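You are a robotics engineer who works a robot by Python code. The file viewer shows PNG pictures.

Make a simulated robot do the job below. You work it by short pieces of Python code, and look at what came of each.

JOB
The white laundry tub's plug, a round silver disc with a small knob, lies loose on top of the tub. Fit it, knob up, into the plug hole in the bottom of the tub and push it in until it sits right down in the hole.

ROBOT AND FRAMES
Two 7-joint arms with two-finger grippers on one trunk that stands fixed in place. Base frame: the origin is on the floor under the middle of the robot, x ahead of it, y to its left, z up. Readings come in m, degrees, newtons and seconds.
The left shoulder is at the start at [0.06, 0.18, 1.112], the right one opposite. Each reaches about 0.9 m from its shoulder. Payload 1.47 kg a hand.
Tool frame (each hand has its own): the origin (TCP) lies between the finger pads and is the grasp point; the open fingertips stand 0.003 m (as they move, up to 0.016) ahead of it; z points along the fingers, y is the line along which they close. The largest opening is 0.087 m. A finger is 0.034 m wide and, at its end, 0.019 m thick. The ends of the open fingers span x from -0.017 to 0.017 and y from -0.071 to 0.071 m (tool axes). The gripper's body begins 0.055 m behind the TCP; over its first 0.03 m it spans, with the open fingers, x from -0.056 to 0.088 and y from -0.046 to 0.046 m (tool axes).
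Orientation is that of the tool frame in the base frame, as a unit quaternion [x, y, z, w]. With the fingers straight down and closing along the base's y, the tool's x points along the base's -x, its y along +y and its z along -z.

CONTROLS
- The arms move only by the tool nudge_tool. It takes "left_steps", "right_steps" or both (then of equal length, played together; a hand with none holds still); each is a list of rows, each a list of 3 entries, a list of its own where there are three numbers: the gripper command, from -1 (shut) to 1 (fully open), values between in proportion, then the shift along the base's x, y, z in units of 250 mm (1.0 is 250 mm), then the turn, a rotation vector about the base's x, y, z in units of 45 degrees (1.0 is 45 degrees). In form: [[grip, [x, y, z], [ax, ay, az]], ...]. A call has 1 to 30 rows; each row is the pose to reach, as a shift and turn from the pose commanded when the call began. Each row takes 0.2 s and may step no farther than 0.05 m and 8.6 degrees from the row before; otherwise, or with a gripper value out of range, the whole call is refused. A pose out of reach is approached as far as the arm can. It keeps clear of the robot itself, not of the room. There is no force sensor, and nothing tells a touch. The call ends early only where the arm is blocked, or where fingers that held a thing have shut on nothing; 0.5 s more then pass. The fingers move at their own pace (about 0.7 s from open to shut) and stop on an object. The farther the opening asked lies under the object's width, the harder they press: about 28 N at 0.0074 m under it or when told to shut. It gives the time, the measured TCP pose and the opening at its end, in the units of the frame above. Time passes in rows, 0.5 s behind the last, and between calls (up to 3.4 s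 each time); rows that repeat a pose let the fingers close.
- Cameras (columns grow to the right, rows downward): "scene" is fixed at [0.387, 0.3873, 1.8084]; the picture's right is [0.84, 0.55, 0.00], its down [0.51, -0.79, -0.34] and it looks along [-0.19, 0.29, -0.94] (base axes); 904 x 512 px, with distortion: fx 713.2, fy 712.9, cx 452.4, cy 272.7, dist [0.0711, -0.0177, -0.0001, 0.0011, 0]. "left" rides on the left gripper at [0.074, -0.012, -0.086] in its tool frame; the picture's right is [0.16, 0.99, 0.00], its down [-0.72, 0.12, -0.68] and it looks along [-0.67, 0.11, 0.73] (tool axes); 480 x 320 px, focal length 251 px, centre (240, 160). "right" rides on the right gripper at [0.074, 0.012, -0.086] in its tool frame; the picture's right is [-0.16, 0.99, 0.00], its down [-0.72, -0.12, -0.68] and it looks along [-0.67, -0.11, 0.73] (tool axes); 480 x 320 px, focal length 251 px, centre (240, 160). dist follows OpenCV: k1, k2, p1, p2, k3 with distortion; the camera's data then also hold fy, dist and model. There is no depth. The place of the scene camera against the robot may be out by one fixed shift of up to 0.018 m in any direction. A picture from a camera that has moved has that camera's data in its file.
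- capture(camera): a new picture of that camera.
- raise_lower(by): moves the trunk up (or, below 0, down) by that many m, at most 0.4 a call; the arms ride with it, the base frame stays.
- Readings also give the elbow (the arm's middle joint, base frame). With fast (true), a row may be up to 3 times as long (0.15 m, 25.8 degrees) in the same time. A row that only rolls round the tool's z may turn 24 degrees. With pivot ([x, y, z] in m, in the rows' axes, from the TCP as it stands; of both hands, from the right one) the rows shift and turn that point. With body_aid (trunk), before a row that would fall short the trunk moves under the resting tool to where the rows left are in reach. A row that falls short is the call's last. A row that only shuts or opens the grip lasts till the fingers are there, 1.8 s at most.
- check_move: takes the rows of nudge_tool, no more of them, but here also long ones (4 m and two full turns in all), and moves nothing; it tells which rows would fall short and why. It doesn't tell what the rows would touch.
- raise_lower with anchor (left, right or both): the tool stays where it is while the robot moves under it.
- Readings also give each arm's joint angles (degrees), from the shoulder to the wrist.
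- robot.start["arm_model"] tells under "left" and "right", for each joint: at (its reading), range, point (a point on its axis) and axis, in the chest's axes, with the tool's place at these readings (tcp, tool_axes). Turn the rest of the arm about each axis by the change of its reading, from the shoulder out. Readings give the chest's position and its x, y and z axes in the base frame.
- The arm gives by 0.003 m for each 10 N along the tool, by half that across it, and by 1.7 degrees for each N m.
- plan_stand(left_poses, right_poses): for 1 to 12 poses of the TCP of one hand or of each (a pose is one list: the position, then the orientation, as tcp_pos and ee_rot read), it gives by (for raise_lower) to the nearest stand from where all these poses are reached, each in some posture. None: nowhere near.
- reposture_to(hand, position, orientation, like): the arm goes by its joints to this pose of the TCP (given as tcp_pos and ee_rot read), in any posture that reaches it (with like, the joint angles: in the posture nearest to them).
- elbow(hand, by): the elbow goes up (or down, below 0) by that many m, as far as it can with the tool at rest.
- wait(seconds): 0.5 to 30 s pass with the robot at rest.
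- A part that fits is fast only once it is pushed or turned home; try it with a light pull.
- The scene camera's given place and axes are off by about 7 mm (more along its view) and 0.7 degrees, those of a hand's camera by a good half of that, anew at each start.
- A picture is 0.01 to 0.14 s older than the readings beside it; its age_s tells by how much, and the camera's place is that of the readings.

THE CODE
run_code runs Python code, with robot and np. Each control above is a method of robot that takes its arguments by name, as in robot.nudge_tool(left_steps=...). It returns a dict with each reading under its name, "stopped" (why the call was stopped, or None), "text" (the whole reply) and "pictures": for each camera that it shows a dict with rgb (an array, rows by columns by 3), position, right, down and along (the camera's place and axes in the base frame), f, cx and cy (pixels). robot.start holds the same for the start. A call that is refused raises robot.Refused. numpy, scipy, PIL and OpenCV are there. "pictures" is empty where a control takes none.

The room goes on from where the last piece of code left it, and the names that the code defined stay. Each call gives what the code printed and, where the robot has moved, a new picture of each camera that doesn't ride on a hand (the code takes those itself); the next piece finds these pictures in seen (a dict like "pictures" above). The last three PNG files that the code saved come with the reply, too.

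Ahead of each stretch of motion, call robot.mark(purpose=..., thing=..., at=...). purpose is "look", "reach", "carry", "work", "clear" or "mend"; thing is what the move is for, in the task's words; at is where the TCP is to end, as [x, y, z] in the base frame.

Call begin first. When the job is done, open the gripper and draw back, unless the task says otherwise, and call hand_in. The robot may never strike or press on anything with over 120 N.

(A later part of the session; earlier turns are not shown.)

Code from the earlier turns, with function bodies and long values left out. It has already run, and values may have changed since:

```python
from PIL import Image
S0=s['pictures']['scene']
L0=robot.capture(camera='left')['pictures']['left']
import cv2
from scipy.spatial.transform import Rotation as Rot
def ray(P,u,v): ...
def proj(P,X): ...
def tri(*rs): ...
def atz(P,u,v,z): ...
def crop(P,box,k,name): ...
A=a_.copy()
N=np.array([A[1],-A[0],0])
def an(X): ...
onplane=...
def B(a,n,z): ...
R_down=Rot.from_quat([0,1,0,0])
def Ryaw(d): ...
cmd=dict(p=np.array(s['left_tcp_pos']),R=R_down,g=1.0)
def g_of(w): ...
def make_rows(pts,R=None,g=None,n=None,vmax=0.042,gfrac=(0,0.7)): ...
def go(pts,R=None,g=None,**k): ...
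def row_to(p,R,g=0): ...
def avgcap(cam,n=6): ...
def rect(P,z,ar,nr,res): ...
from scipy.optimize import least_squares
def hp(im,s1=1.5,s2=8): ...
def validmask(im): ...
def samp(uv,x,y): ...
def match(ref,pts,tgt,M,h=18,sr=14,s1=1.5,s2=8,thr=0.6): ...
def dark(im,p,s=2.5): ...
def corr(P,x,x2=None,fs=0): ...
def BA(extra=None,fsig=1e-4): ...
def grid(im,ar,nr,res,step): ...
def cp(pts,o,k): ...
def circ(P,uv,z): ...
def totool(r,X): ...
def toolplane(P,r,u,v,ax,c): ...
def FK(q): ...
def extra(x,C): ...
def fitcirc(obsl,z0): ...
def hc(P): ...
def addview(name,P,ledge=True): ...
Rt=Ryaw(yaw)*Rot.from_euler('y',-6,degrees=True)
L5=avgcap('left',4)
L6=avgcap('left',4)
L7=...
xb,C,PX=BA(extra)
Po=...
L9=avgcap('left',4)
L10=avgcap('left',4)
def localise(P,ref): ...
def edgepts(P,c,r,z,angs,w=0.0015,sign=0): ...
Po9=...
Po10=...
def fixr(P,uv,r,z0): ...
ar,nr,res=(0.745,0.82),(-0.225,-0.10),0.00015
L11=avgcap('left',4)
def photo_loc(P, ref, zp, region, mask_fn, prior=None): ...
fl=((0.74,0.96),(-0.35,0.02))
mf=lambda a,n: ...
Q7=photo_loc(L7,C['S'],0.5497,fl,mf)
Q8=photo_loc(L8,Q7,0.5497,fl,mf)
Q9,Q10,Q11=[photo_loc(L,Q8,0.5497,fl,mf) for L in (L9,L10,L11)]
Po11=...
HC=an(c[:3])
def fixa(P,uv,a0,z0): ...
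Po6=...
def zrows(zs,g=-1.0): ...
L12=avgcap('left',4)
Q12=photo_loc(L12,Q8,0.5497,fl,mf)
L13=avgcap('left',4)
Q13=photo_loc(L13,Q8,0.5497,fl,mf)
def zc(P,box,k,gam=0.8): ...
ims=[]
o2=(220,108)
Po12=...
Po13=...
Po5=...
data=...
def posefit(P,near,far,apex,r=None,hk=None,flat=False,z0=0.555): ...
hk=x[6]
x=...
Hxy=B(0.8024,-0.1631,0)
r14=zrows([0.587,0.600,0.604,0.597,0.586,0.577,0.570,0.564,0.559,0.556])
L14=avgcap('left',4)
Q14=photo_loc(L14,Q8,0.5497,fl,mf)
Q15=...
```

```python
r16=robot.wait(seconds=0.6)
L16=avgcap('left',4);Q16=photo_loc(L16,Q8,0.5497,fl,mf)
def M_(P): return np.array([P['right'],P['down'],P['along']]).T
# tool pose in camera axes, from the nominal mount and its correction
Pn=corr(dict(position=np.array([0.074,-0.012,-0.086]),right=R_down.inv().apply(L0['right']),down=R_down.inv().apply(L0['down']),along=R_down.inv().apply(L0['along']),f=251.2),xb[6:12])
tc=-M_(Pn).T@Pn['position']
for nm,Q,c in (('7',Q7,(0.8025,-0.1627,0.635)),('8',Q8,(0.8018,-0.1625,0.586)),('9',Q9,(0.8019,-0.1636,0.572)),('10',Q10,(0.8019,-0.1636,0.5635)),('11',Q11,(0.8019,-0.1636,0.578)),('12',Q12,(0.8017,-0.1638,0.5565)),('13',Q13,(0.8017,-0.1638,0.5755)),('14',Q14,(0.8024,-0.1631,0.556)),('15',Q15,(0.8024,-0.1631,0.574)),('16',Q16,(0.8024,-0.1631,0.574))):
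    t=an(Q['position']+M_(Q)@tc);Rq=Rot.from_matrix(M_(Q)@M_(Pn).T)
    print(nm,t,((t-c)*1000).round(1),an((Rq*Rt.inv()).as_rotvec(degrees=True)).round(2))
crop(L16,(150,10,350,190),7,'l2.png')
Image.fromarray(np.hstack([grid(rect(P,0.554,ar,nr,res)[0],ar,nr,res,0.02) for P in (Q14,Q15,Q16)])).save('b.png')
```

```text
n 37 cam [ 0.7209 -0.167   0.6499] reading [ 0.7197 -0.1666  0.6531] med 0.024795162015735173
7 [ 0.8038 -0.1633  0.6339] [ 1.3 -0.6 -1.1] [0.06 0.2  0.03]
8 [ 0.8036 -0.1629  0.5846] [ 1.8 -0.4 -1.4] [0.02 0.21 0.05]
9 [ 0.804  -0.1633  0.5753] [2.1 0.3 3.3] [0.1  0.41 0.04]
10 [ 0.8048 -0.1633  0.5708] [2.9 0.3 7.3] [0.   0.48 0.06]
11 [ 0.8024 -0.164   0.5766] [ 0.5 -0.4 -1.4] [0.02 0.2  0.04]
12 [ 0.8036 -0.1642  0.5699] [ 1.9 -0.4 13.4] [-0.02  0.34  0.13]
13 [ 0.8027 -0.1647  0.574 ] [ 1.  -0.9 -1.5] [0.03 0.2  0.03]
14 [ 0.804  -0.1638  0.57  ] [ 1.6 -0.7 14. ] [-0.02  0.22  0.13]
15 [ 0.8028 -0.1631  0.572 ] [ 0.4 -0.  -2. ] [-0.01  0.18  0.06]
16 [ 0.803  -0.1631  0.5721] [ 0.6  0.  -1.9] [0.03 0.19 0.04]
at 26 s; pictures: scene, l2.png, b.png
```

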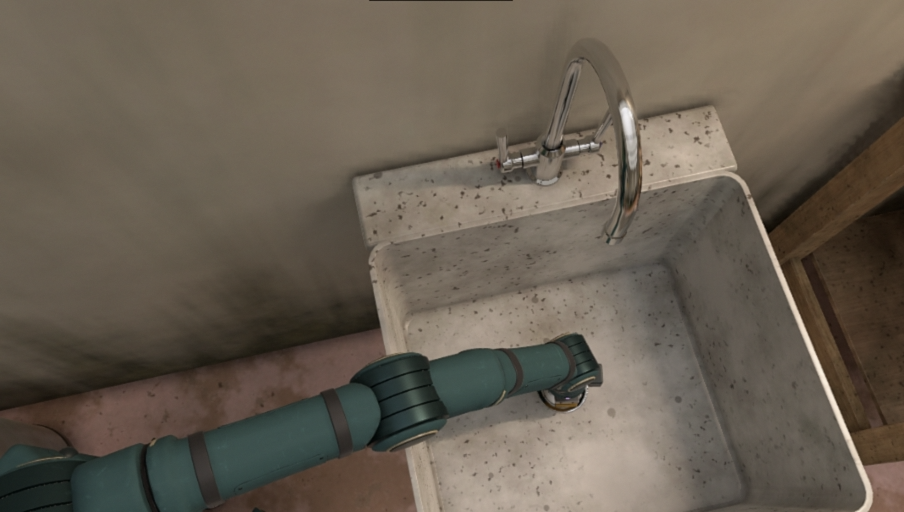

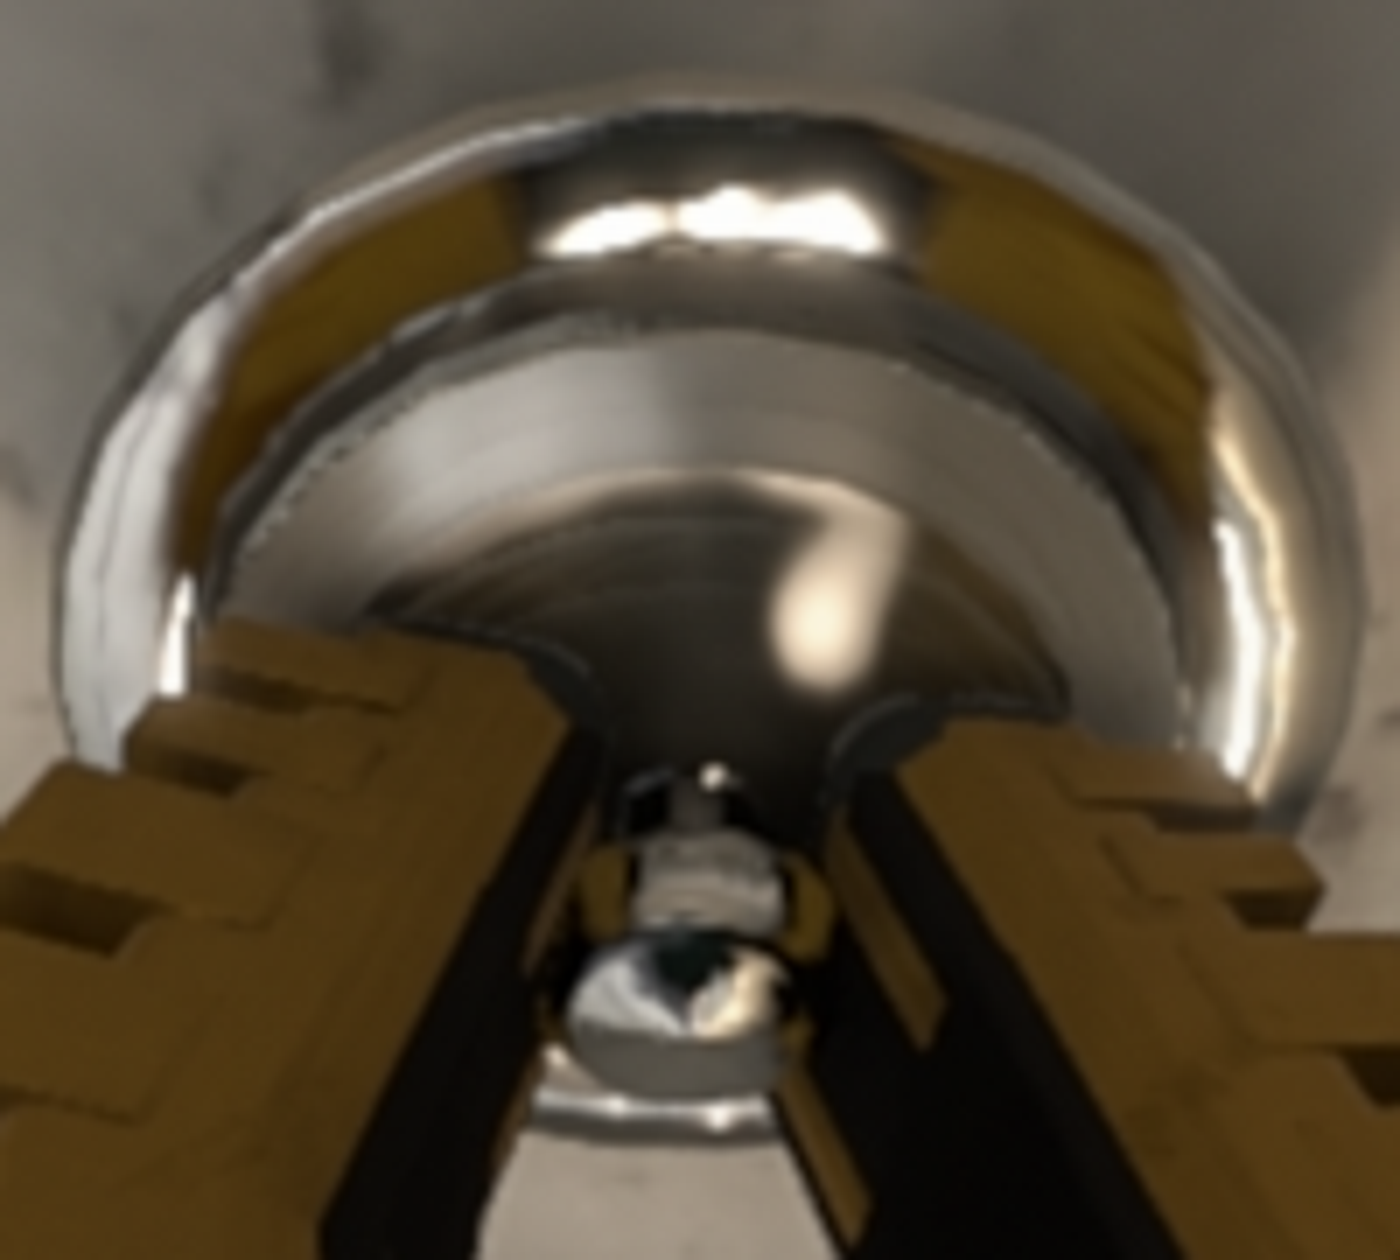

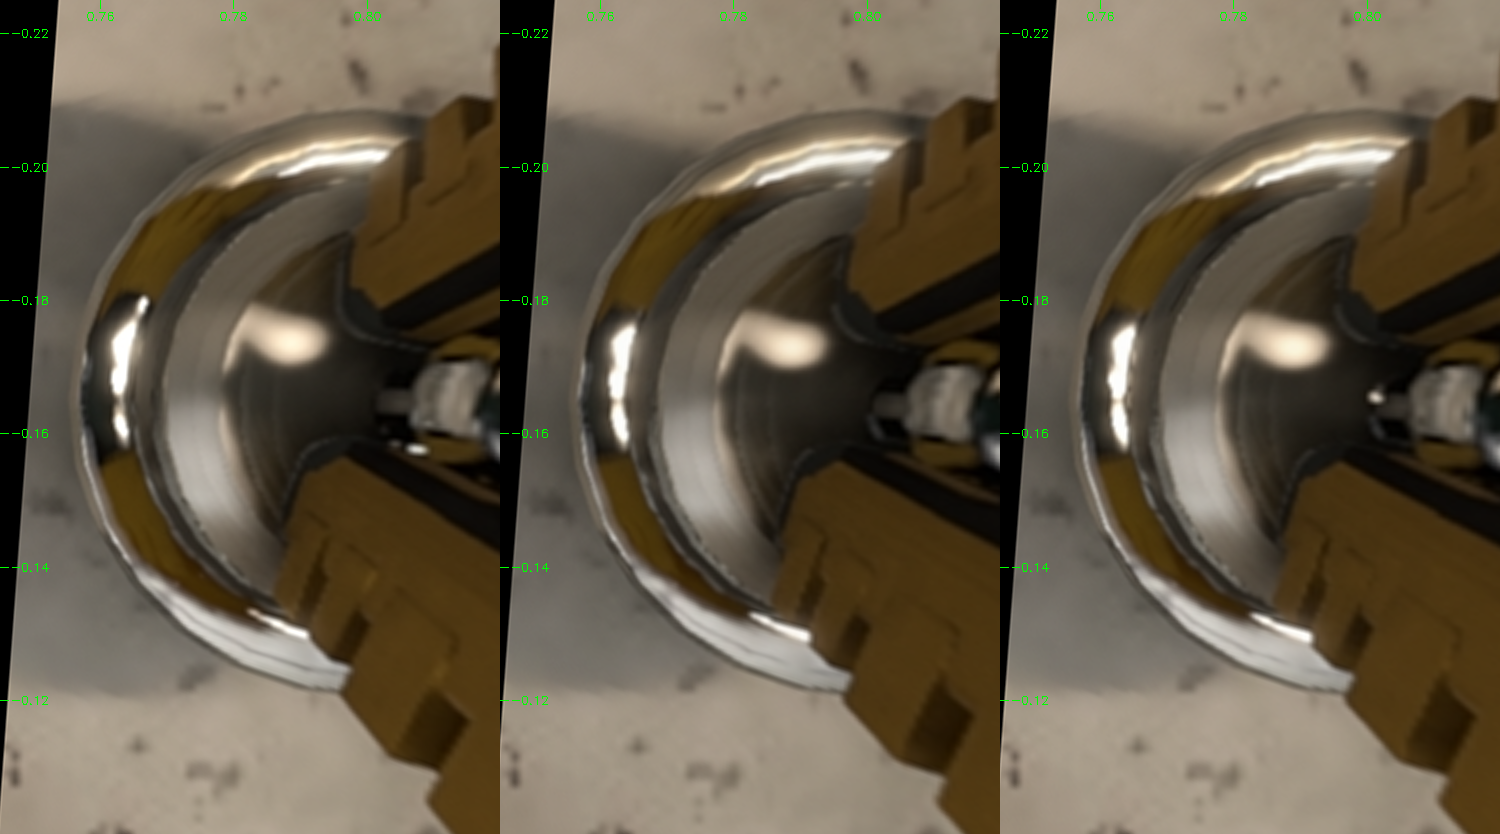

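```python
Hxy=B(0.8023,-0.1633,0)
robot.mark(purpose='work',thing="the plug, lifted clear and pushed home",at=(Hxy+[0,0,0.572]).tolist())
r17=zrows([0.585,0.598,0.602,0.596,0.586,0.577,0.570,0.564,0.559,0.556])
L17=avgcap('left',4);Q17=photo_loc(L17,Q8,0.5497,fl,mf);print('give',Q17['position'][2]-cmd['p'][2]-0.0763)
crop(L17,(150,10,350,190),7,'l2.png')
Image.fromarray(np.hstack([grid(rect(P,0.554,ar,nr,res)[0],ar,nr,res,0.02) for P in (Q12,Q14,Q17)])).save('b.png')
```

```text
28.0 tcp [ 0.8034 -0.1636  0.572 ] [-0.277, 0.959, 0.017, 0.052] open 0.0114 elbow [ 0.5264 -0.131   0.9758] None
 n 37 cam [ 0.7222 -0.168   0.6477] reading [ 0.7207 -0.1665  0.6501] med 0.03690307233426629
give 0.015374764534566349
at 28 s; pictures: scene, l2.png, b.png
```

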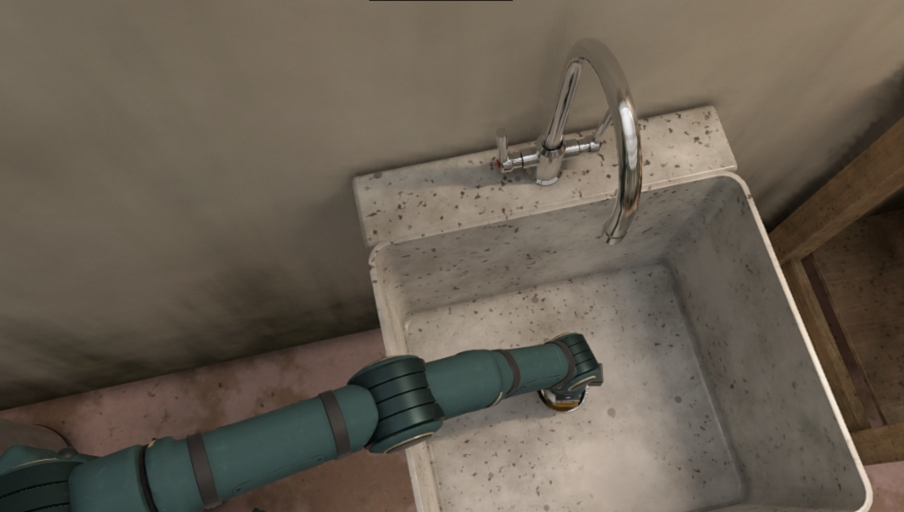

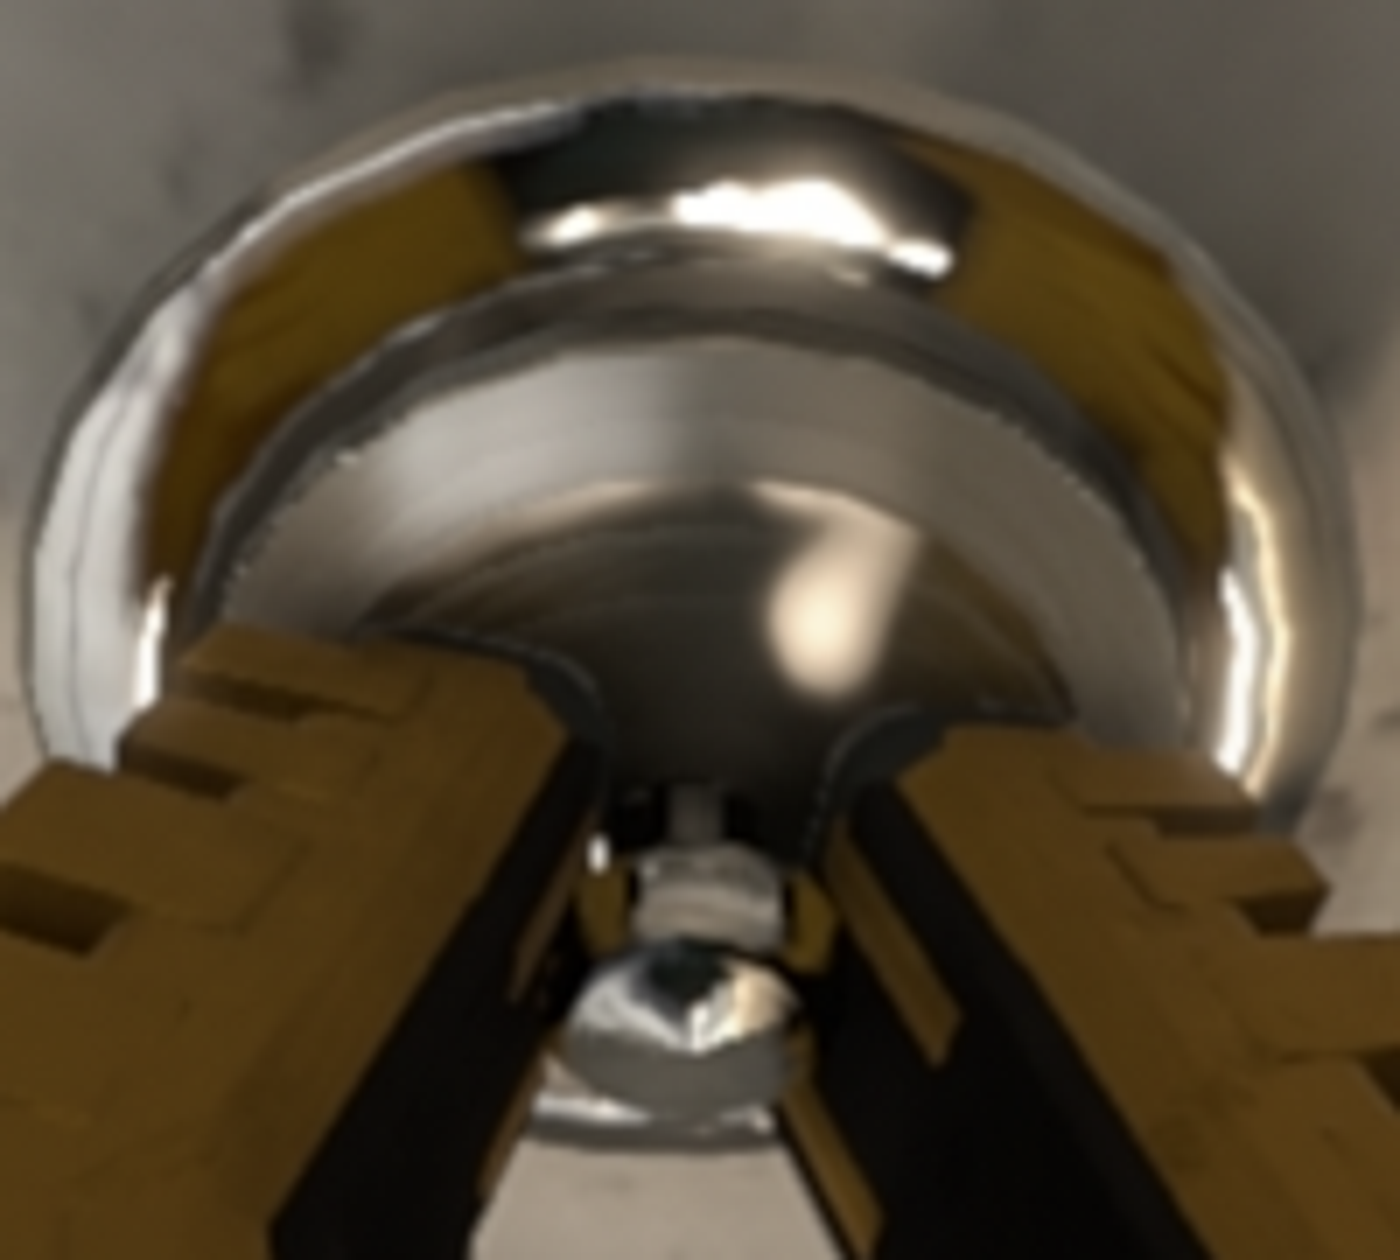

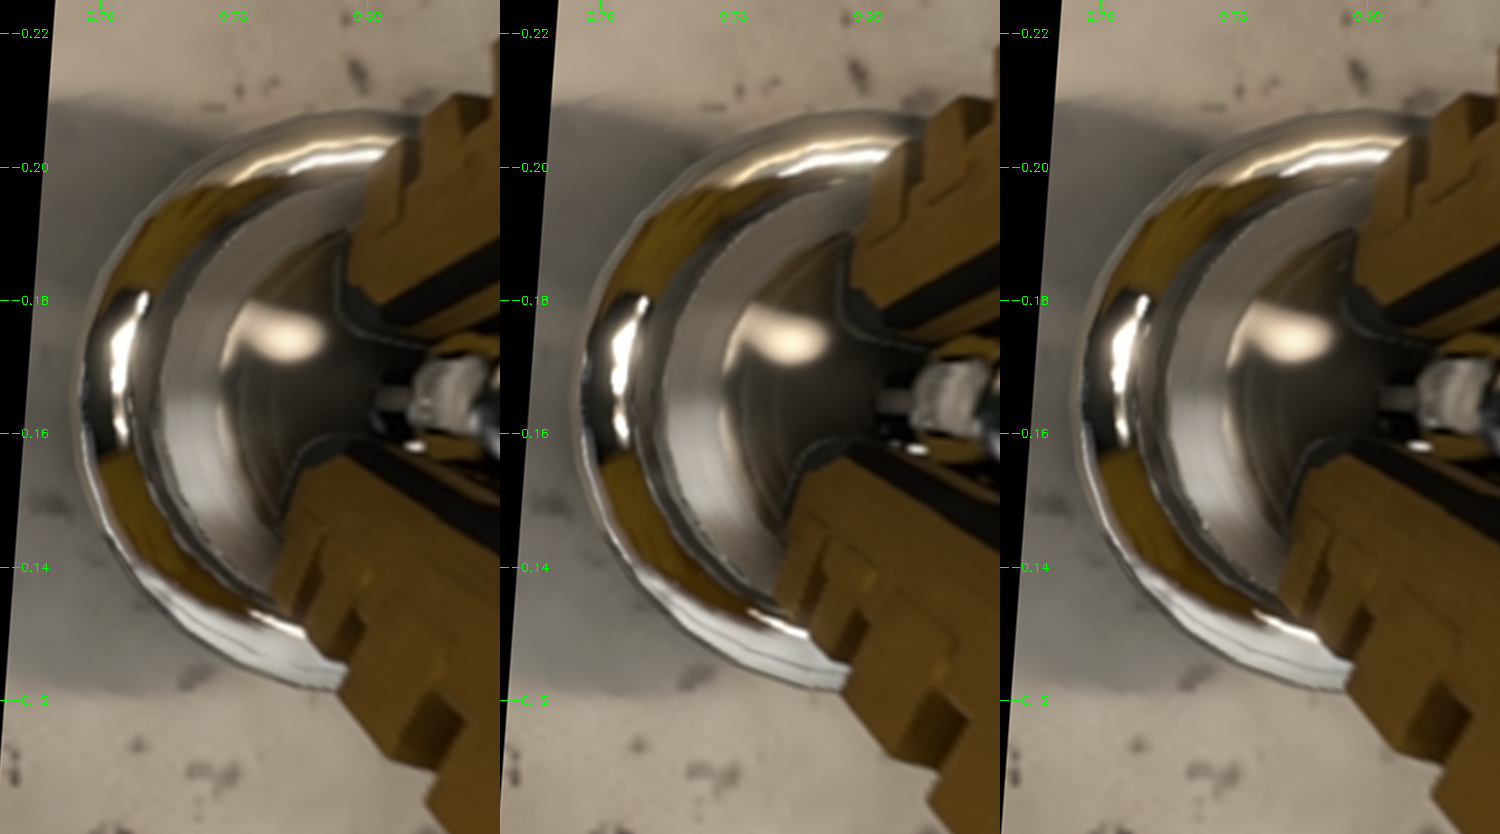

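```python
robot.mark(purpose='clear',thing="the plug, seated in the plug hole",at=(Hxy+[0,0,0.60]).tolist())
go_=g_of(0.04)
Hxy=Hxy+0.0006*A
seq=[(-1,0.562),(-1,0.567),(-1,0.5695),(go_,0.5695),(go_,0.571),(go_,0.577),(go_,0.589),(go_,0.60)]
r18=robot.nudge_tool(left_steps=[[g,((Hxy+[0,0,z]-cmd['p'])/0.25).tolist(),[0,0,0]] for g,z in seq[:4]]);cmd.update(p=Hxy+[0,0,0.5695],g=go_)
print(r18['left_opening'],r18['left_tcp_pos'],r18['stopped'])
L18=avgcap('left',3)
if r18['left_opening']>0.03:
    r19=zrows([0.576,0.590,0.60],g=go_)
    L19=avgcap('left',4);Q19=photo_loc(L19,Q8,0.5497,fl,mf);Q18=photo_loc(L18,Q8,0.5497,fl,mf)
    crop(L18,(150,10,350,190),7,'l.png');crop(L19,(150,0,350,160),7,'l2.png')
    Image.fromarray(np.hstack([grid(rect(P,0.554,ar,nr,res)[0],ar,nr,res,0.02) for P in (Q17,Q18,Q19)])).save('b.png')
```

```text
0.0418 [0.4449, 0.6887, 0.5738] None
34.6 tcp [ 0.8016 -0.162   0.5992] [-0.275, 0.96, 0.016, 0.051] open 0.0421 elbow [ 0.5322 -0.1295  1.0173] None
 n 38 cam [ 0.721  -0.168   0.6755] reading [ 0.72   -0.167   0.6776] med 0.02924667070351461
 n 33 cam [ 0.7227 -0.1675  0.6487] reading [ 0.7215 -0.1662  0.651 ] med 0.03470179807987674
at 35 s; pictures: scene, l.png, l2.png, b.png
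```

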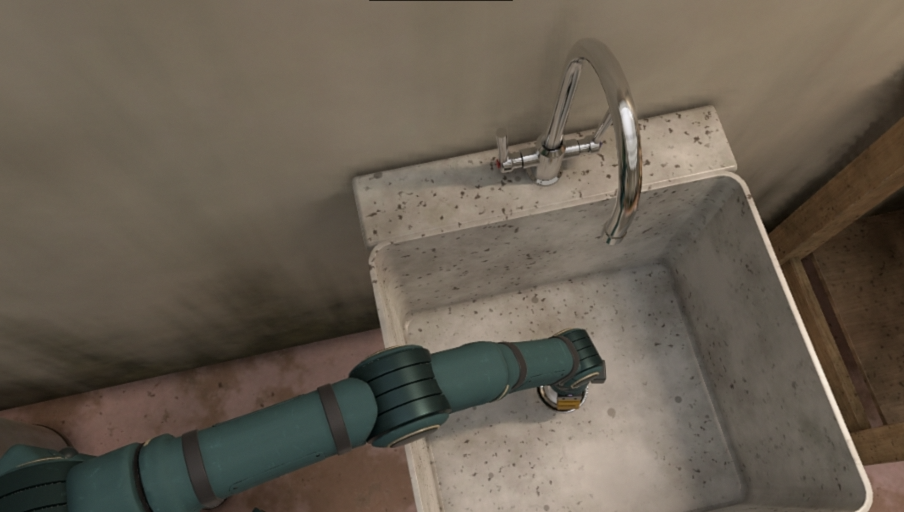

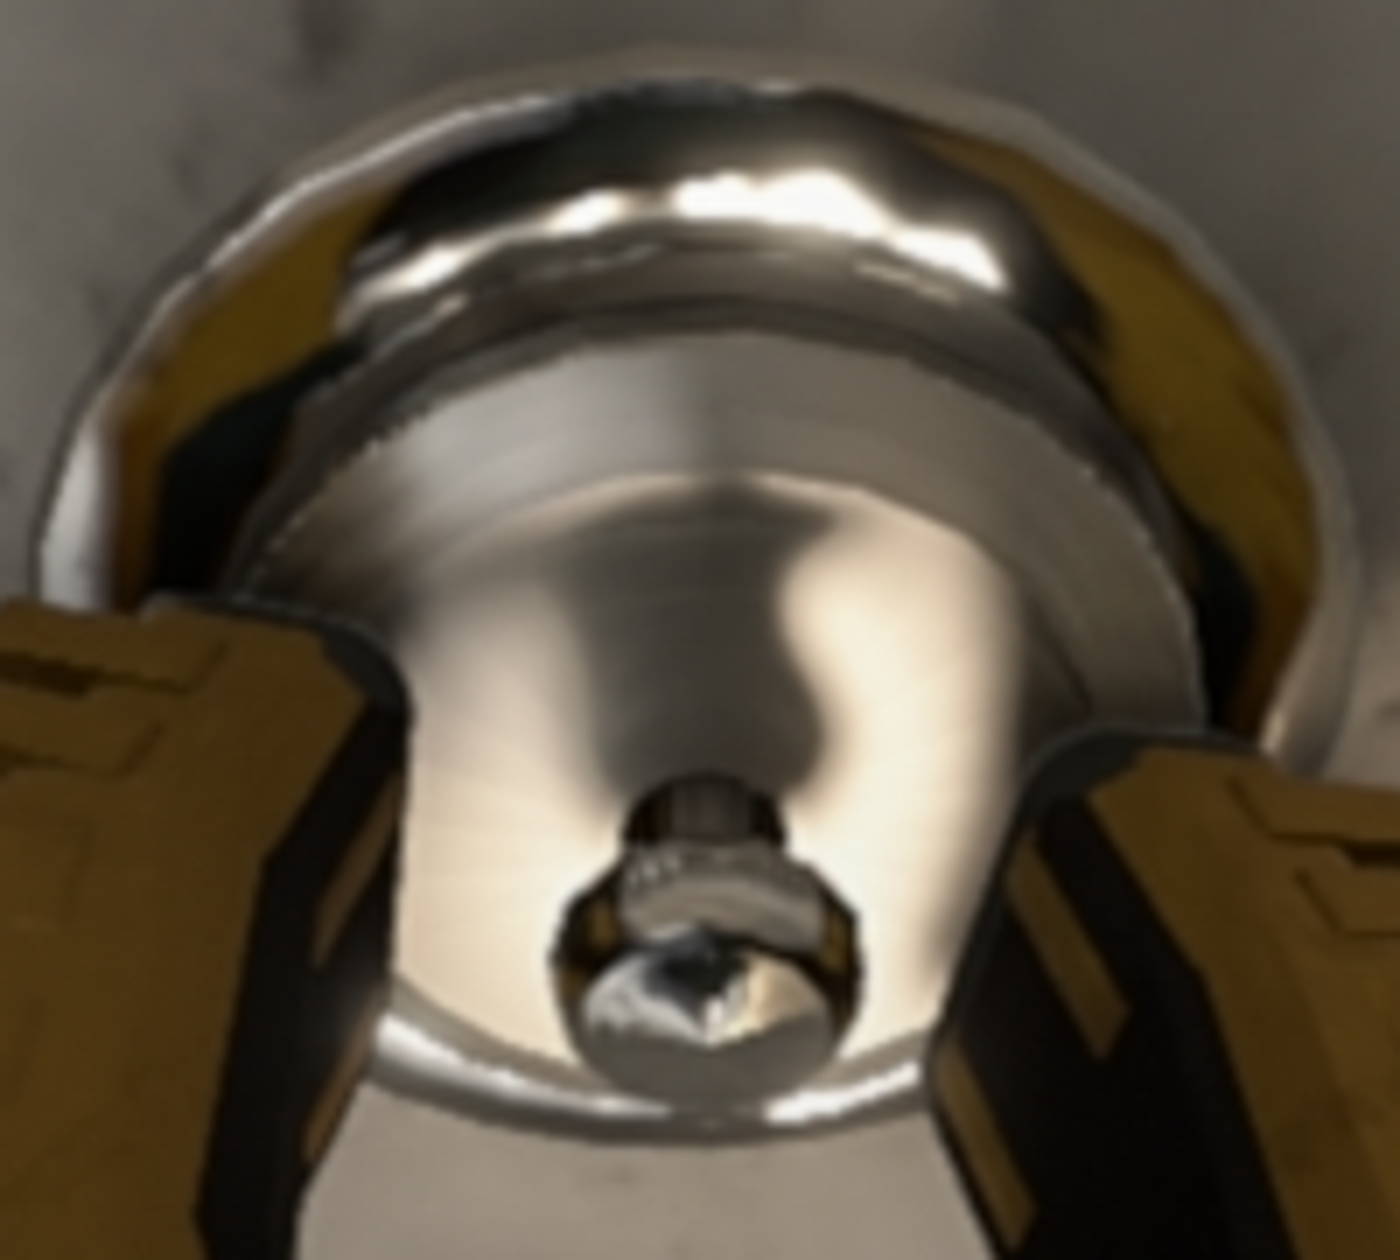

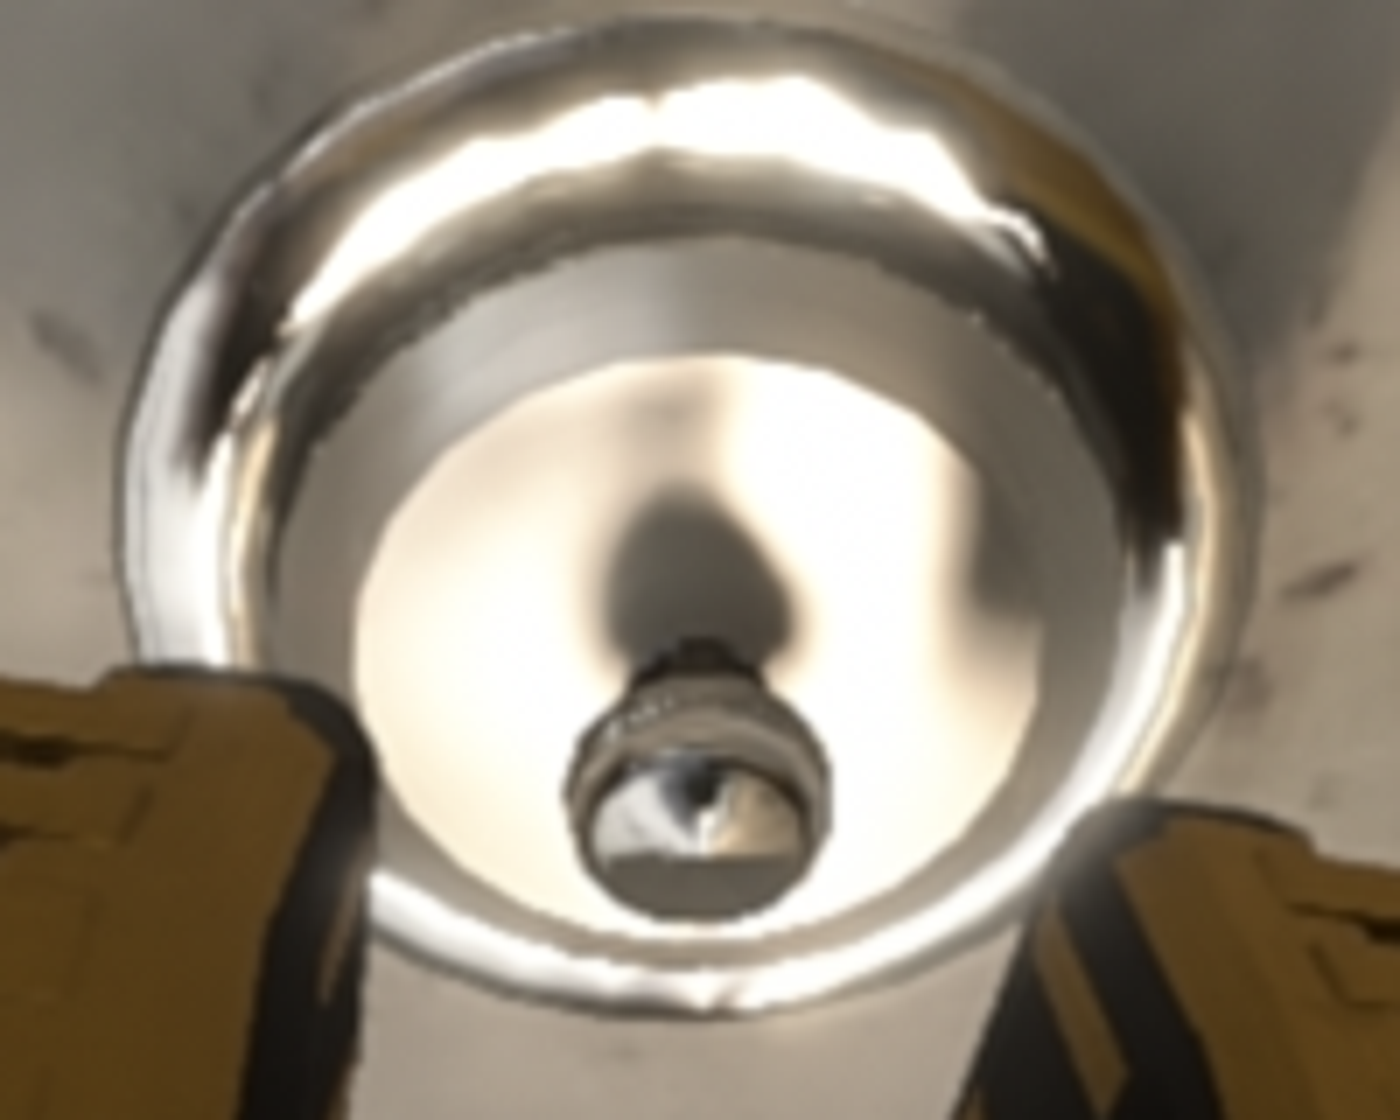

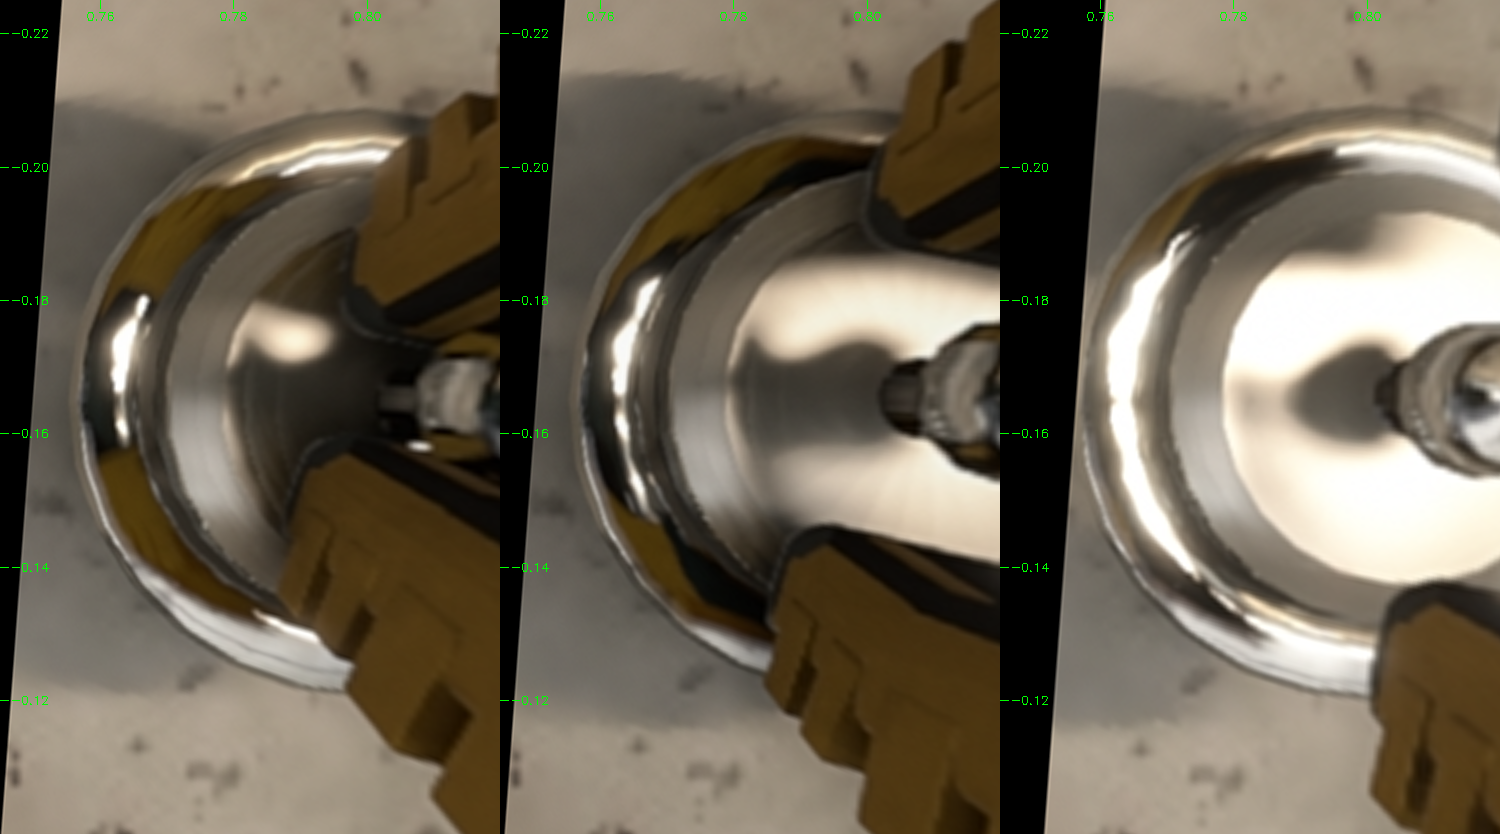

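```python
Po19=cp([(278,560),(320,440),(400,340),(500,277),(610,243),(735,235),(860,260),(975,320),(1065,410),(1118,530),(1125,650),(1085,770),(1005,868),(900,932),(780,966),(650,972),(530,950),(420,900)],(150,0),7)
apx=(np.array([703,850])/7+[150,0]-np.array(o2))*8
x,sd=posefit(Q19,Po19[:-1],[(Po19[-1]+0.5-np.array(o2))*8],apx,r=0.0338,hk=hk,z0=0.554)
print(an(x[:3]),'edge above floor %.4f (0.0049 when lying on a flat top)'%(x[2]-0.5497),'tilt',np.degrees(x[3:5]).round(1),sd,'hole',HC)
Hf19=cp([(130,655),(112,520),(120,400),(165,290),(240,195),(345,105),(470,42),(960,48),(1080,125),(1180,230),(1245,360),(1265,490),(1245,630),(1190,745),(1000,935),(870,995),(710,1022),(560,1008),(430,965)],(150,0),7)
print('flange',fixr(Q19,Hf19,0.0461,0.55))
```

```text
[ 0.8037 -0.1656  0.5548] edge above floor 0.0051 (0.0049 when lying on a flat top) tilt [-0.9  0.2] 1.6623829632120843 hole [ 0.8031 -0.1645  0.5499]
flange [ 0.8034 -0.1646  0.5491]
at 35 s; pictures: none, as the robot has not moved
```

```python
end=B(0.58,-0.10,0.99)
robot.mark(purpose='clear',thing="the plug, seated in the plug hole",at=end.tolist())
r20=go([B(0.79,-0.16,0.70),B(0.71,-0.135,0.89),end],g=1.0)
L20=avgcap('left',4);S20=avgcap('scene',4)
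crop(L20,(0,0,480,320),3,'l.png')
Image.fromarray(np.hstack([zc(S0,(470,90,670,430),4,1),zc(S20,(470,90,670,430),4,1)])).save('s.png')
```

```text
time_s: 38.6
left_tcp_pos: [0.3328, 0.4853, 0.99]
left_ee_rot: [-0.276, 0.96, 0.016, 0.05]
left_opening: 0.0847
left_joint angles: [19.1, -0.9, -22.5, 120.4, -21.0, 42.4, 2.8]
left_elbow: [0.0846, 0.324, 1.3749]
left joints allow a turn about the tool's z of: [170.0, -170.0]
trunk travel left (down, up): [-0.042, 0.188]
chest position: [0.0308, -0.0003, 1.0409]
stopped None cmd [0.3333 0.4851 0.99  ]
at 39 s; pictures: scene, l.png, s.png
```

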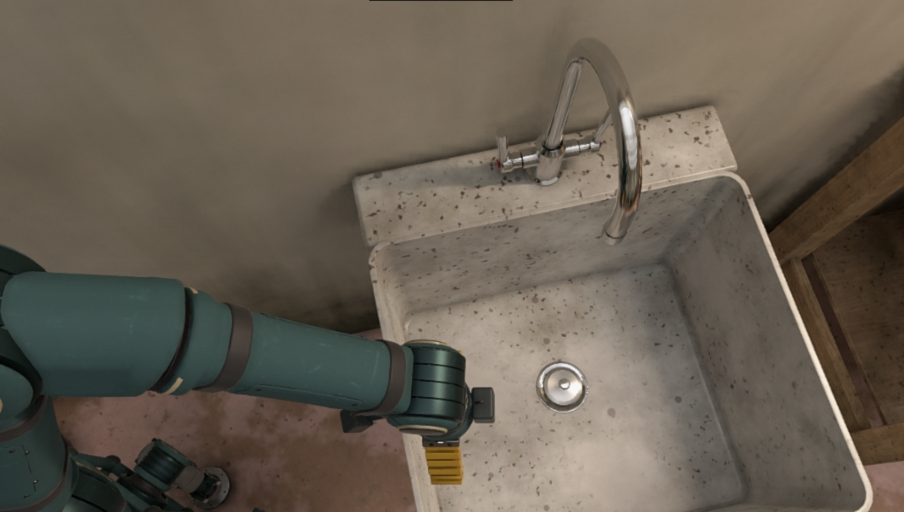

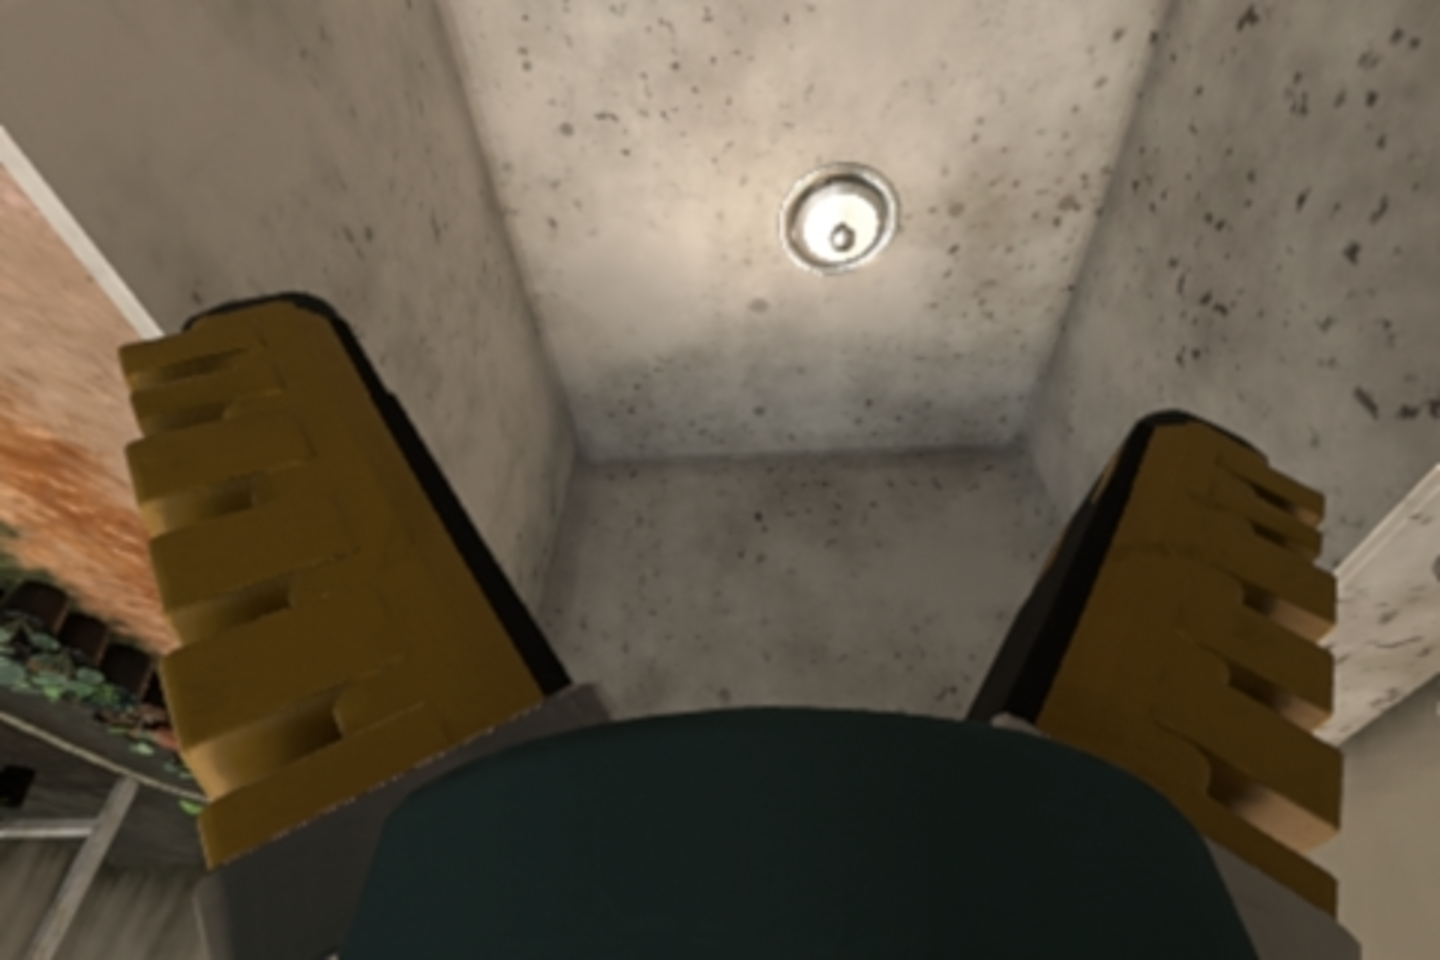

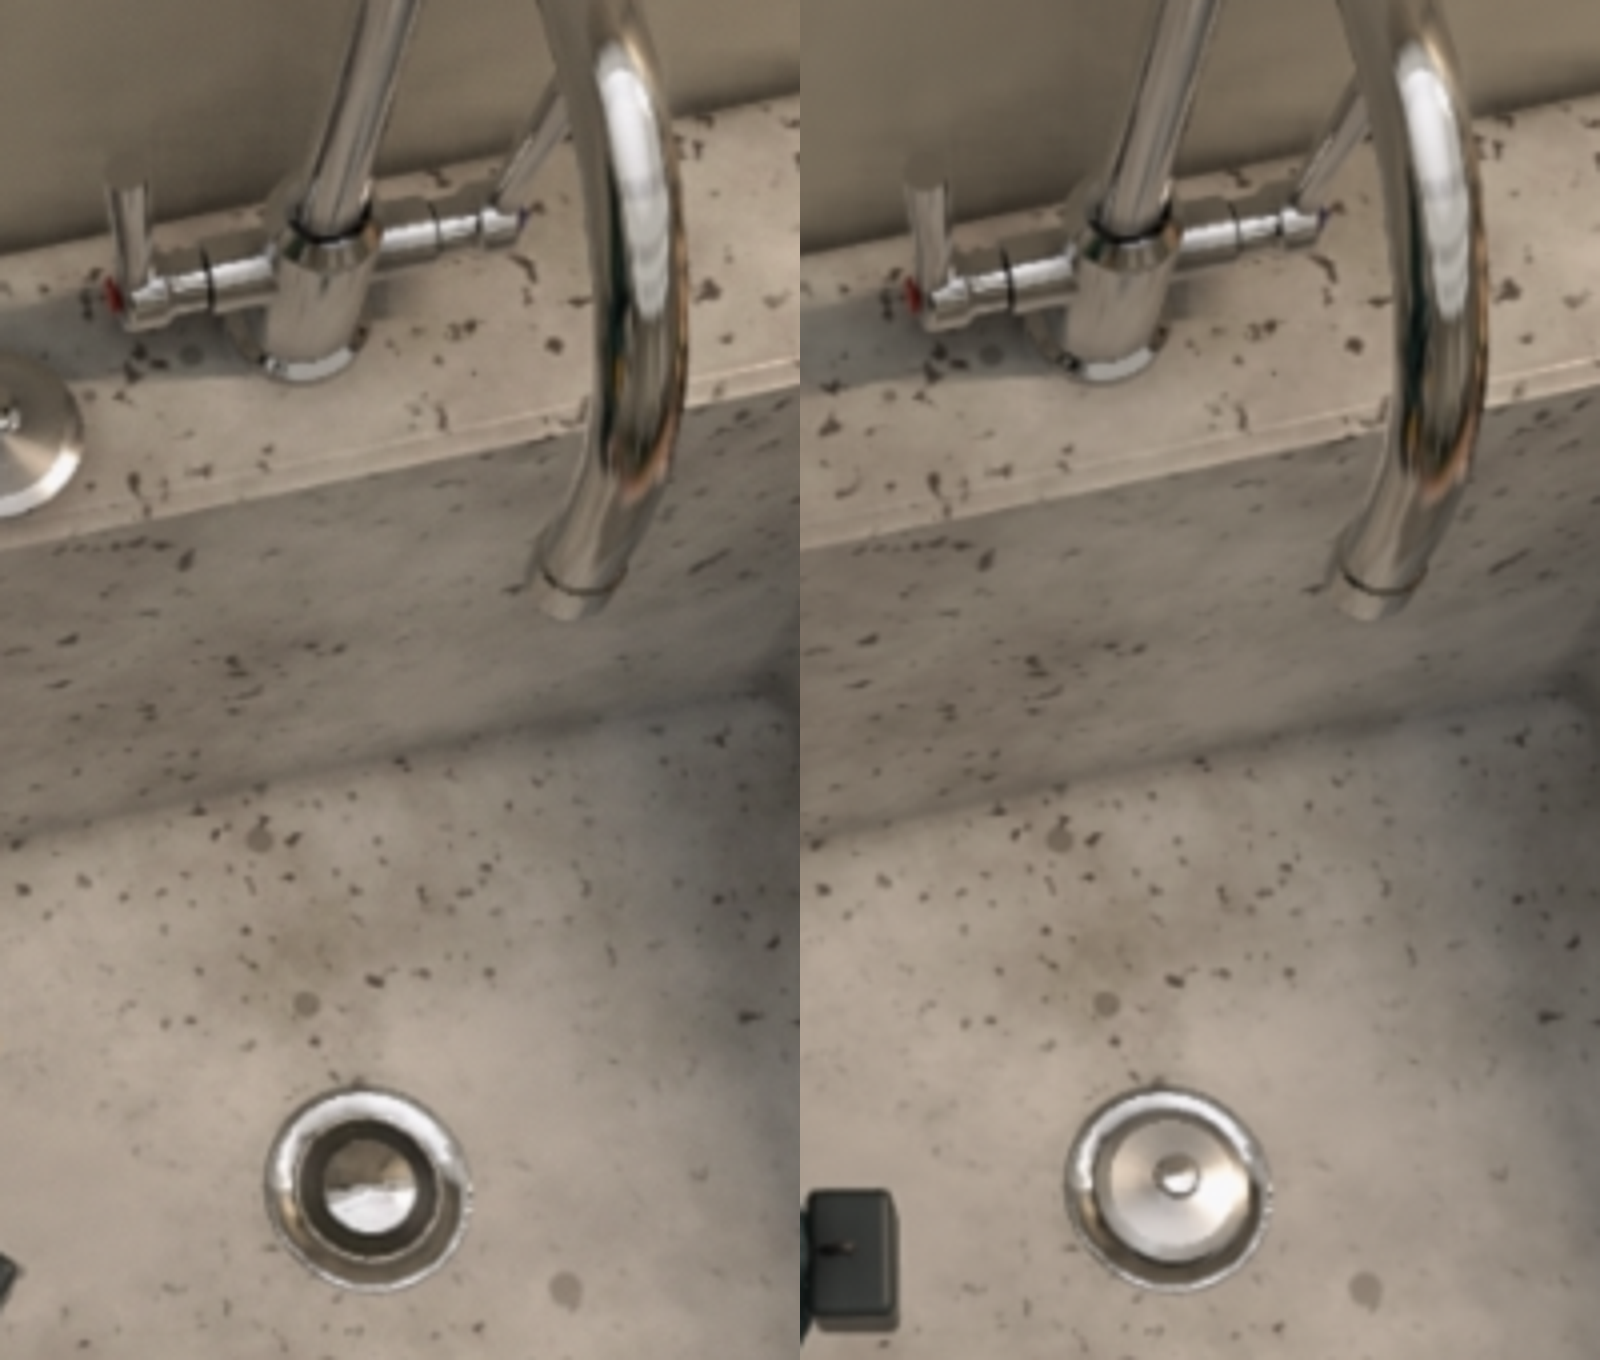

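Request:
hand_in()

```text
Handed in.
```

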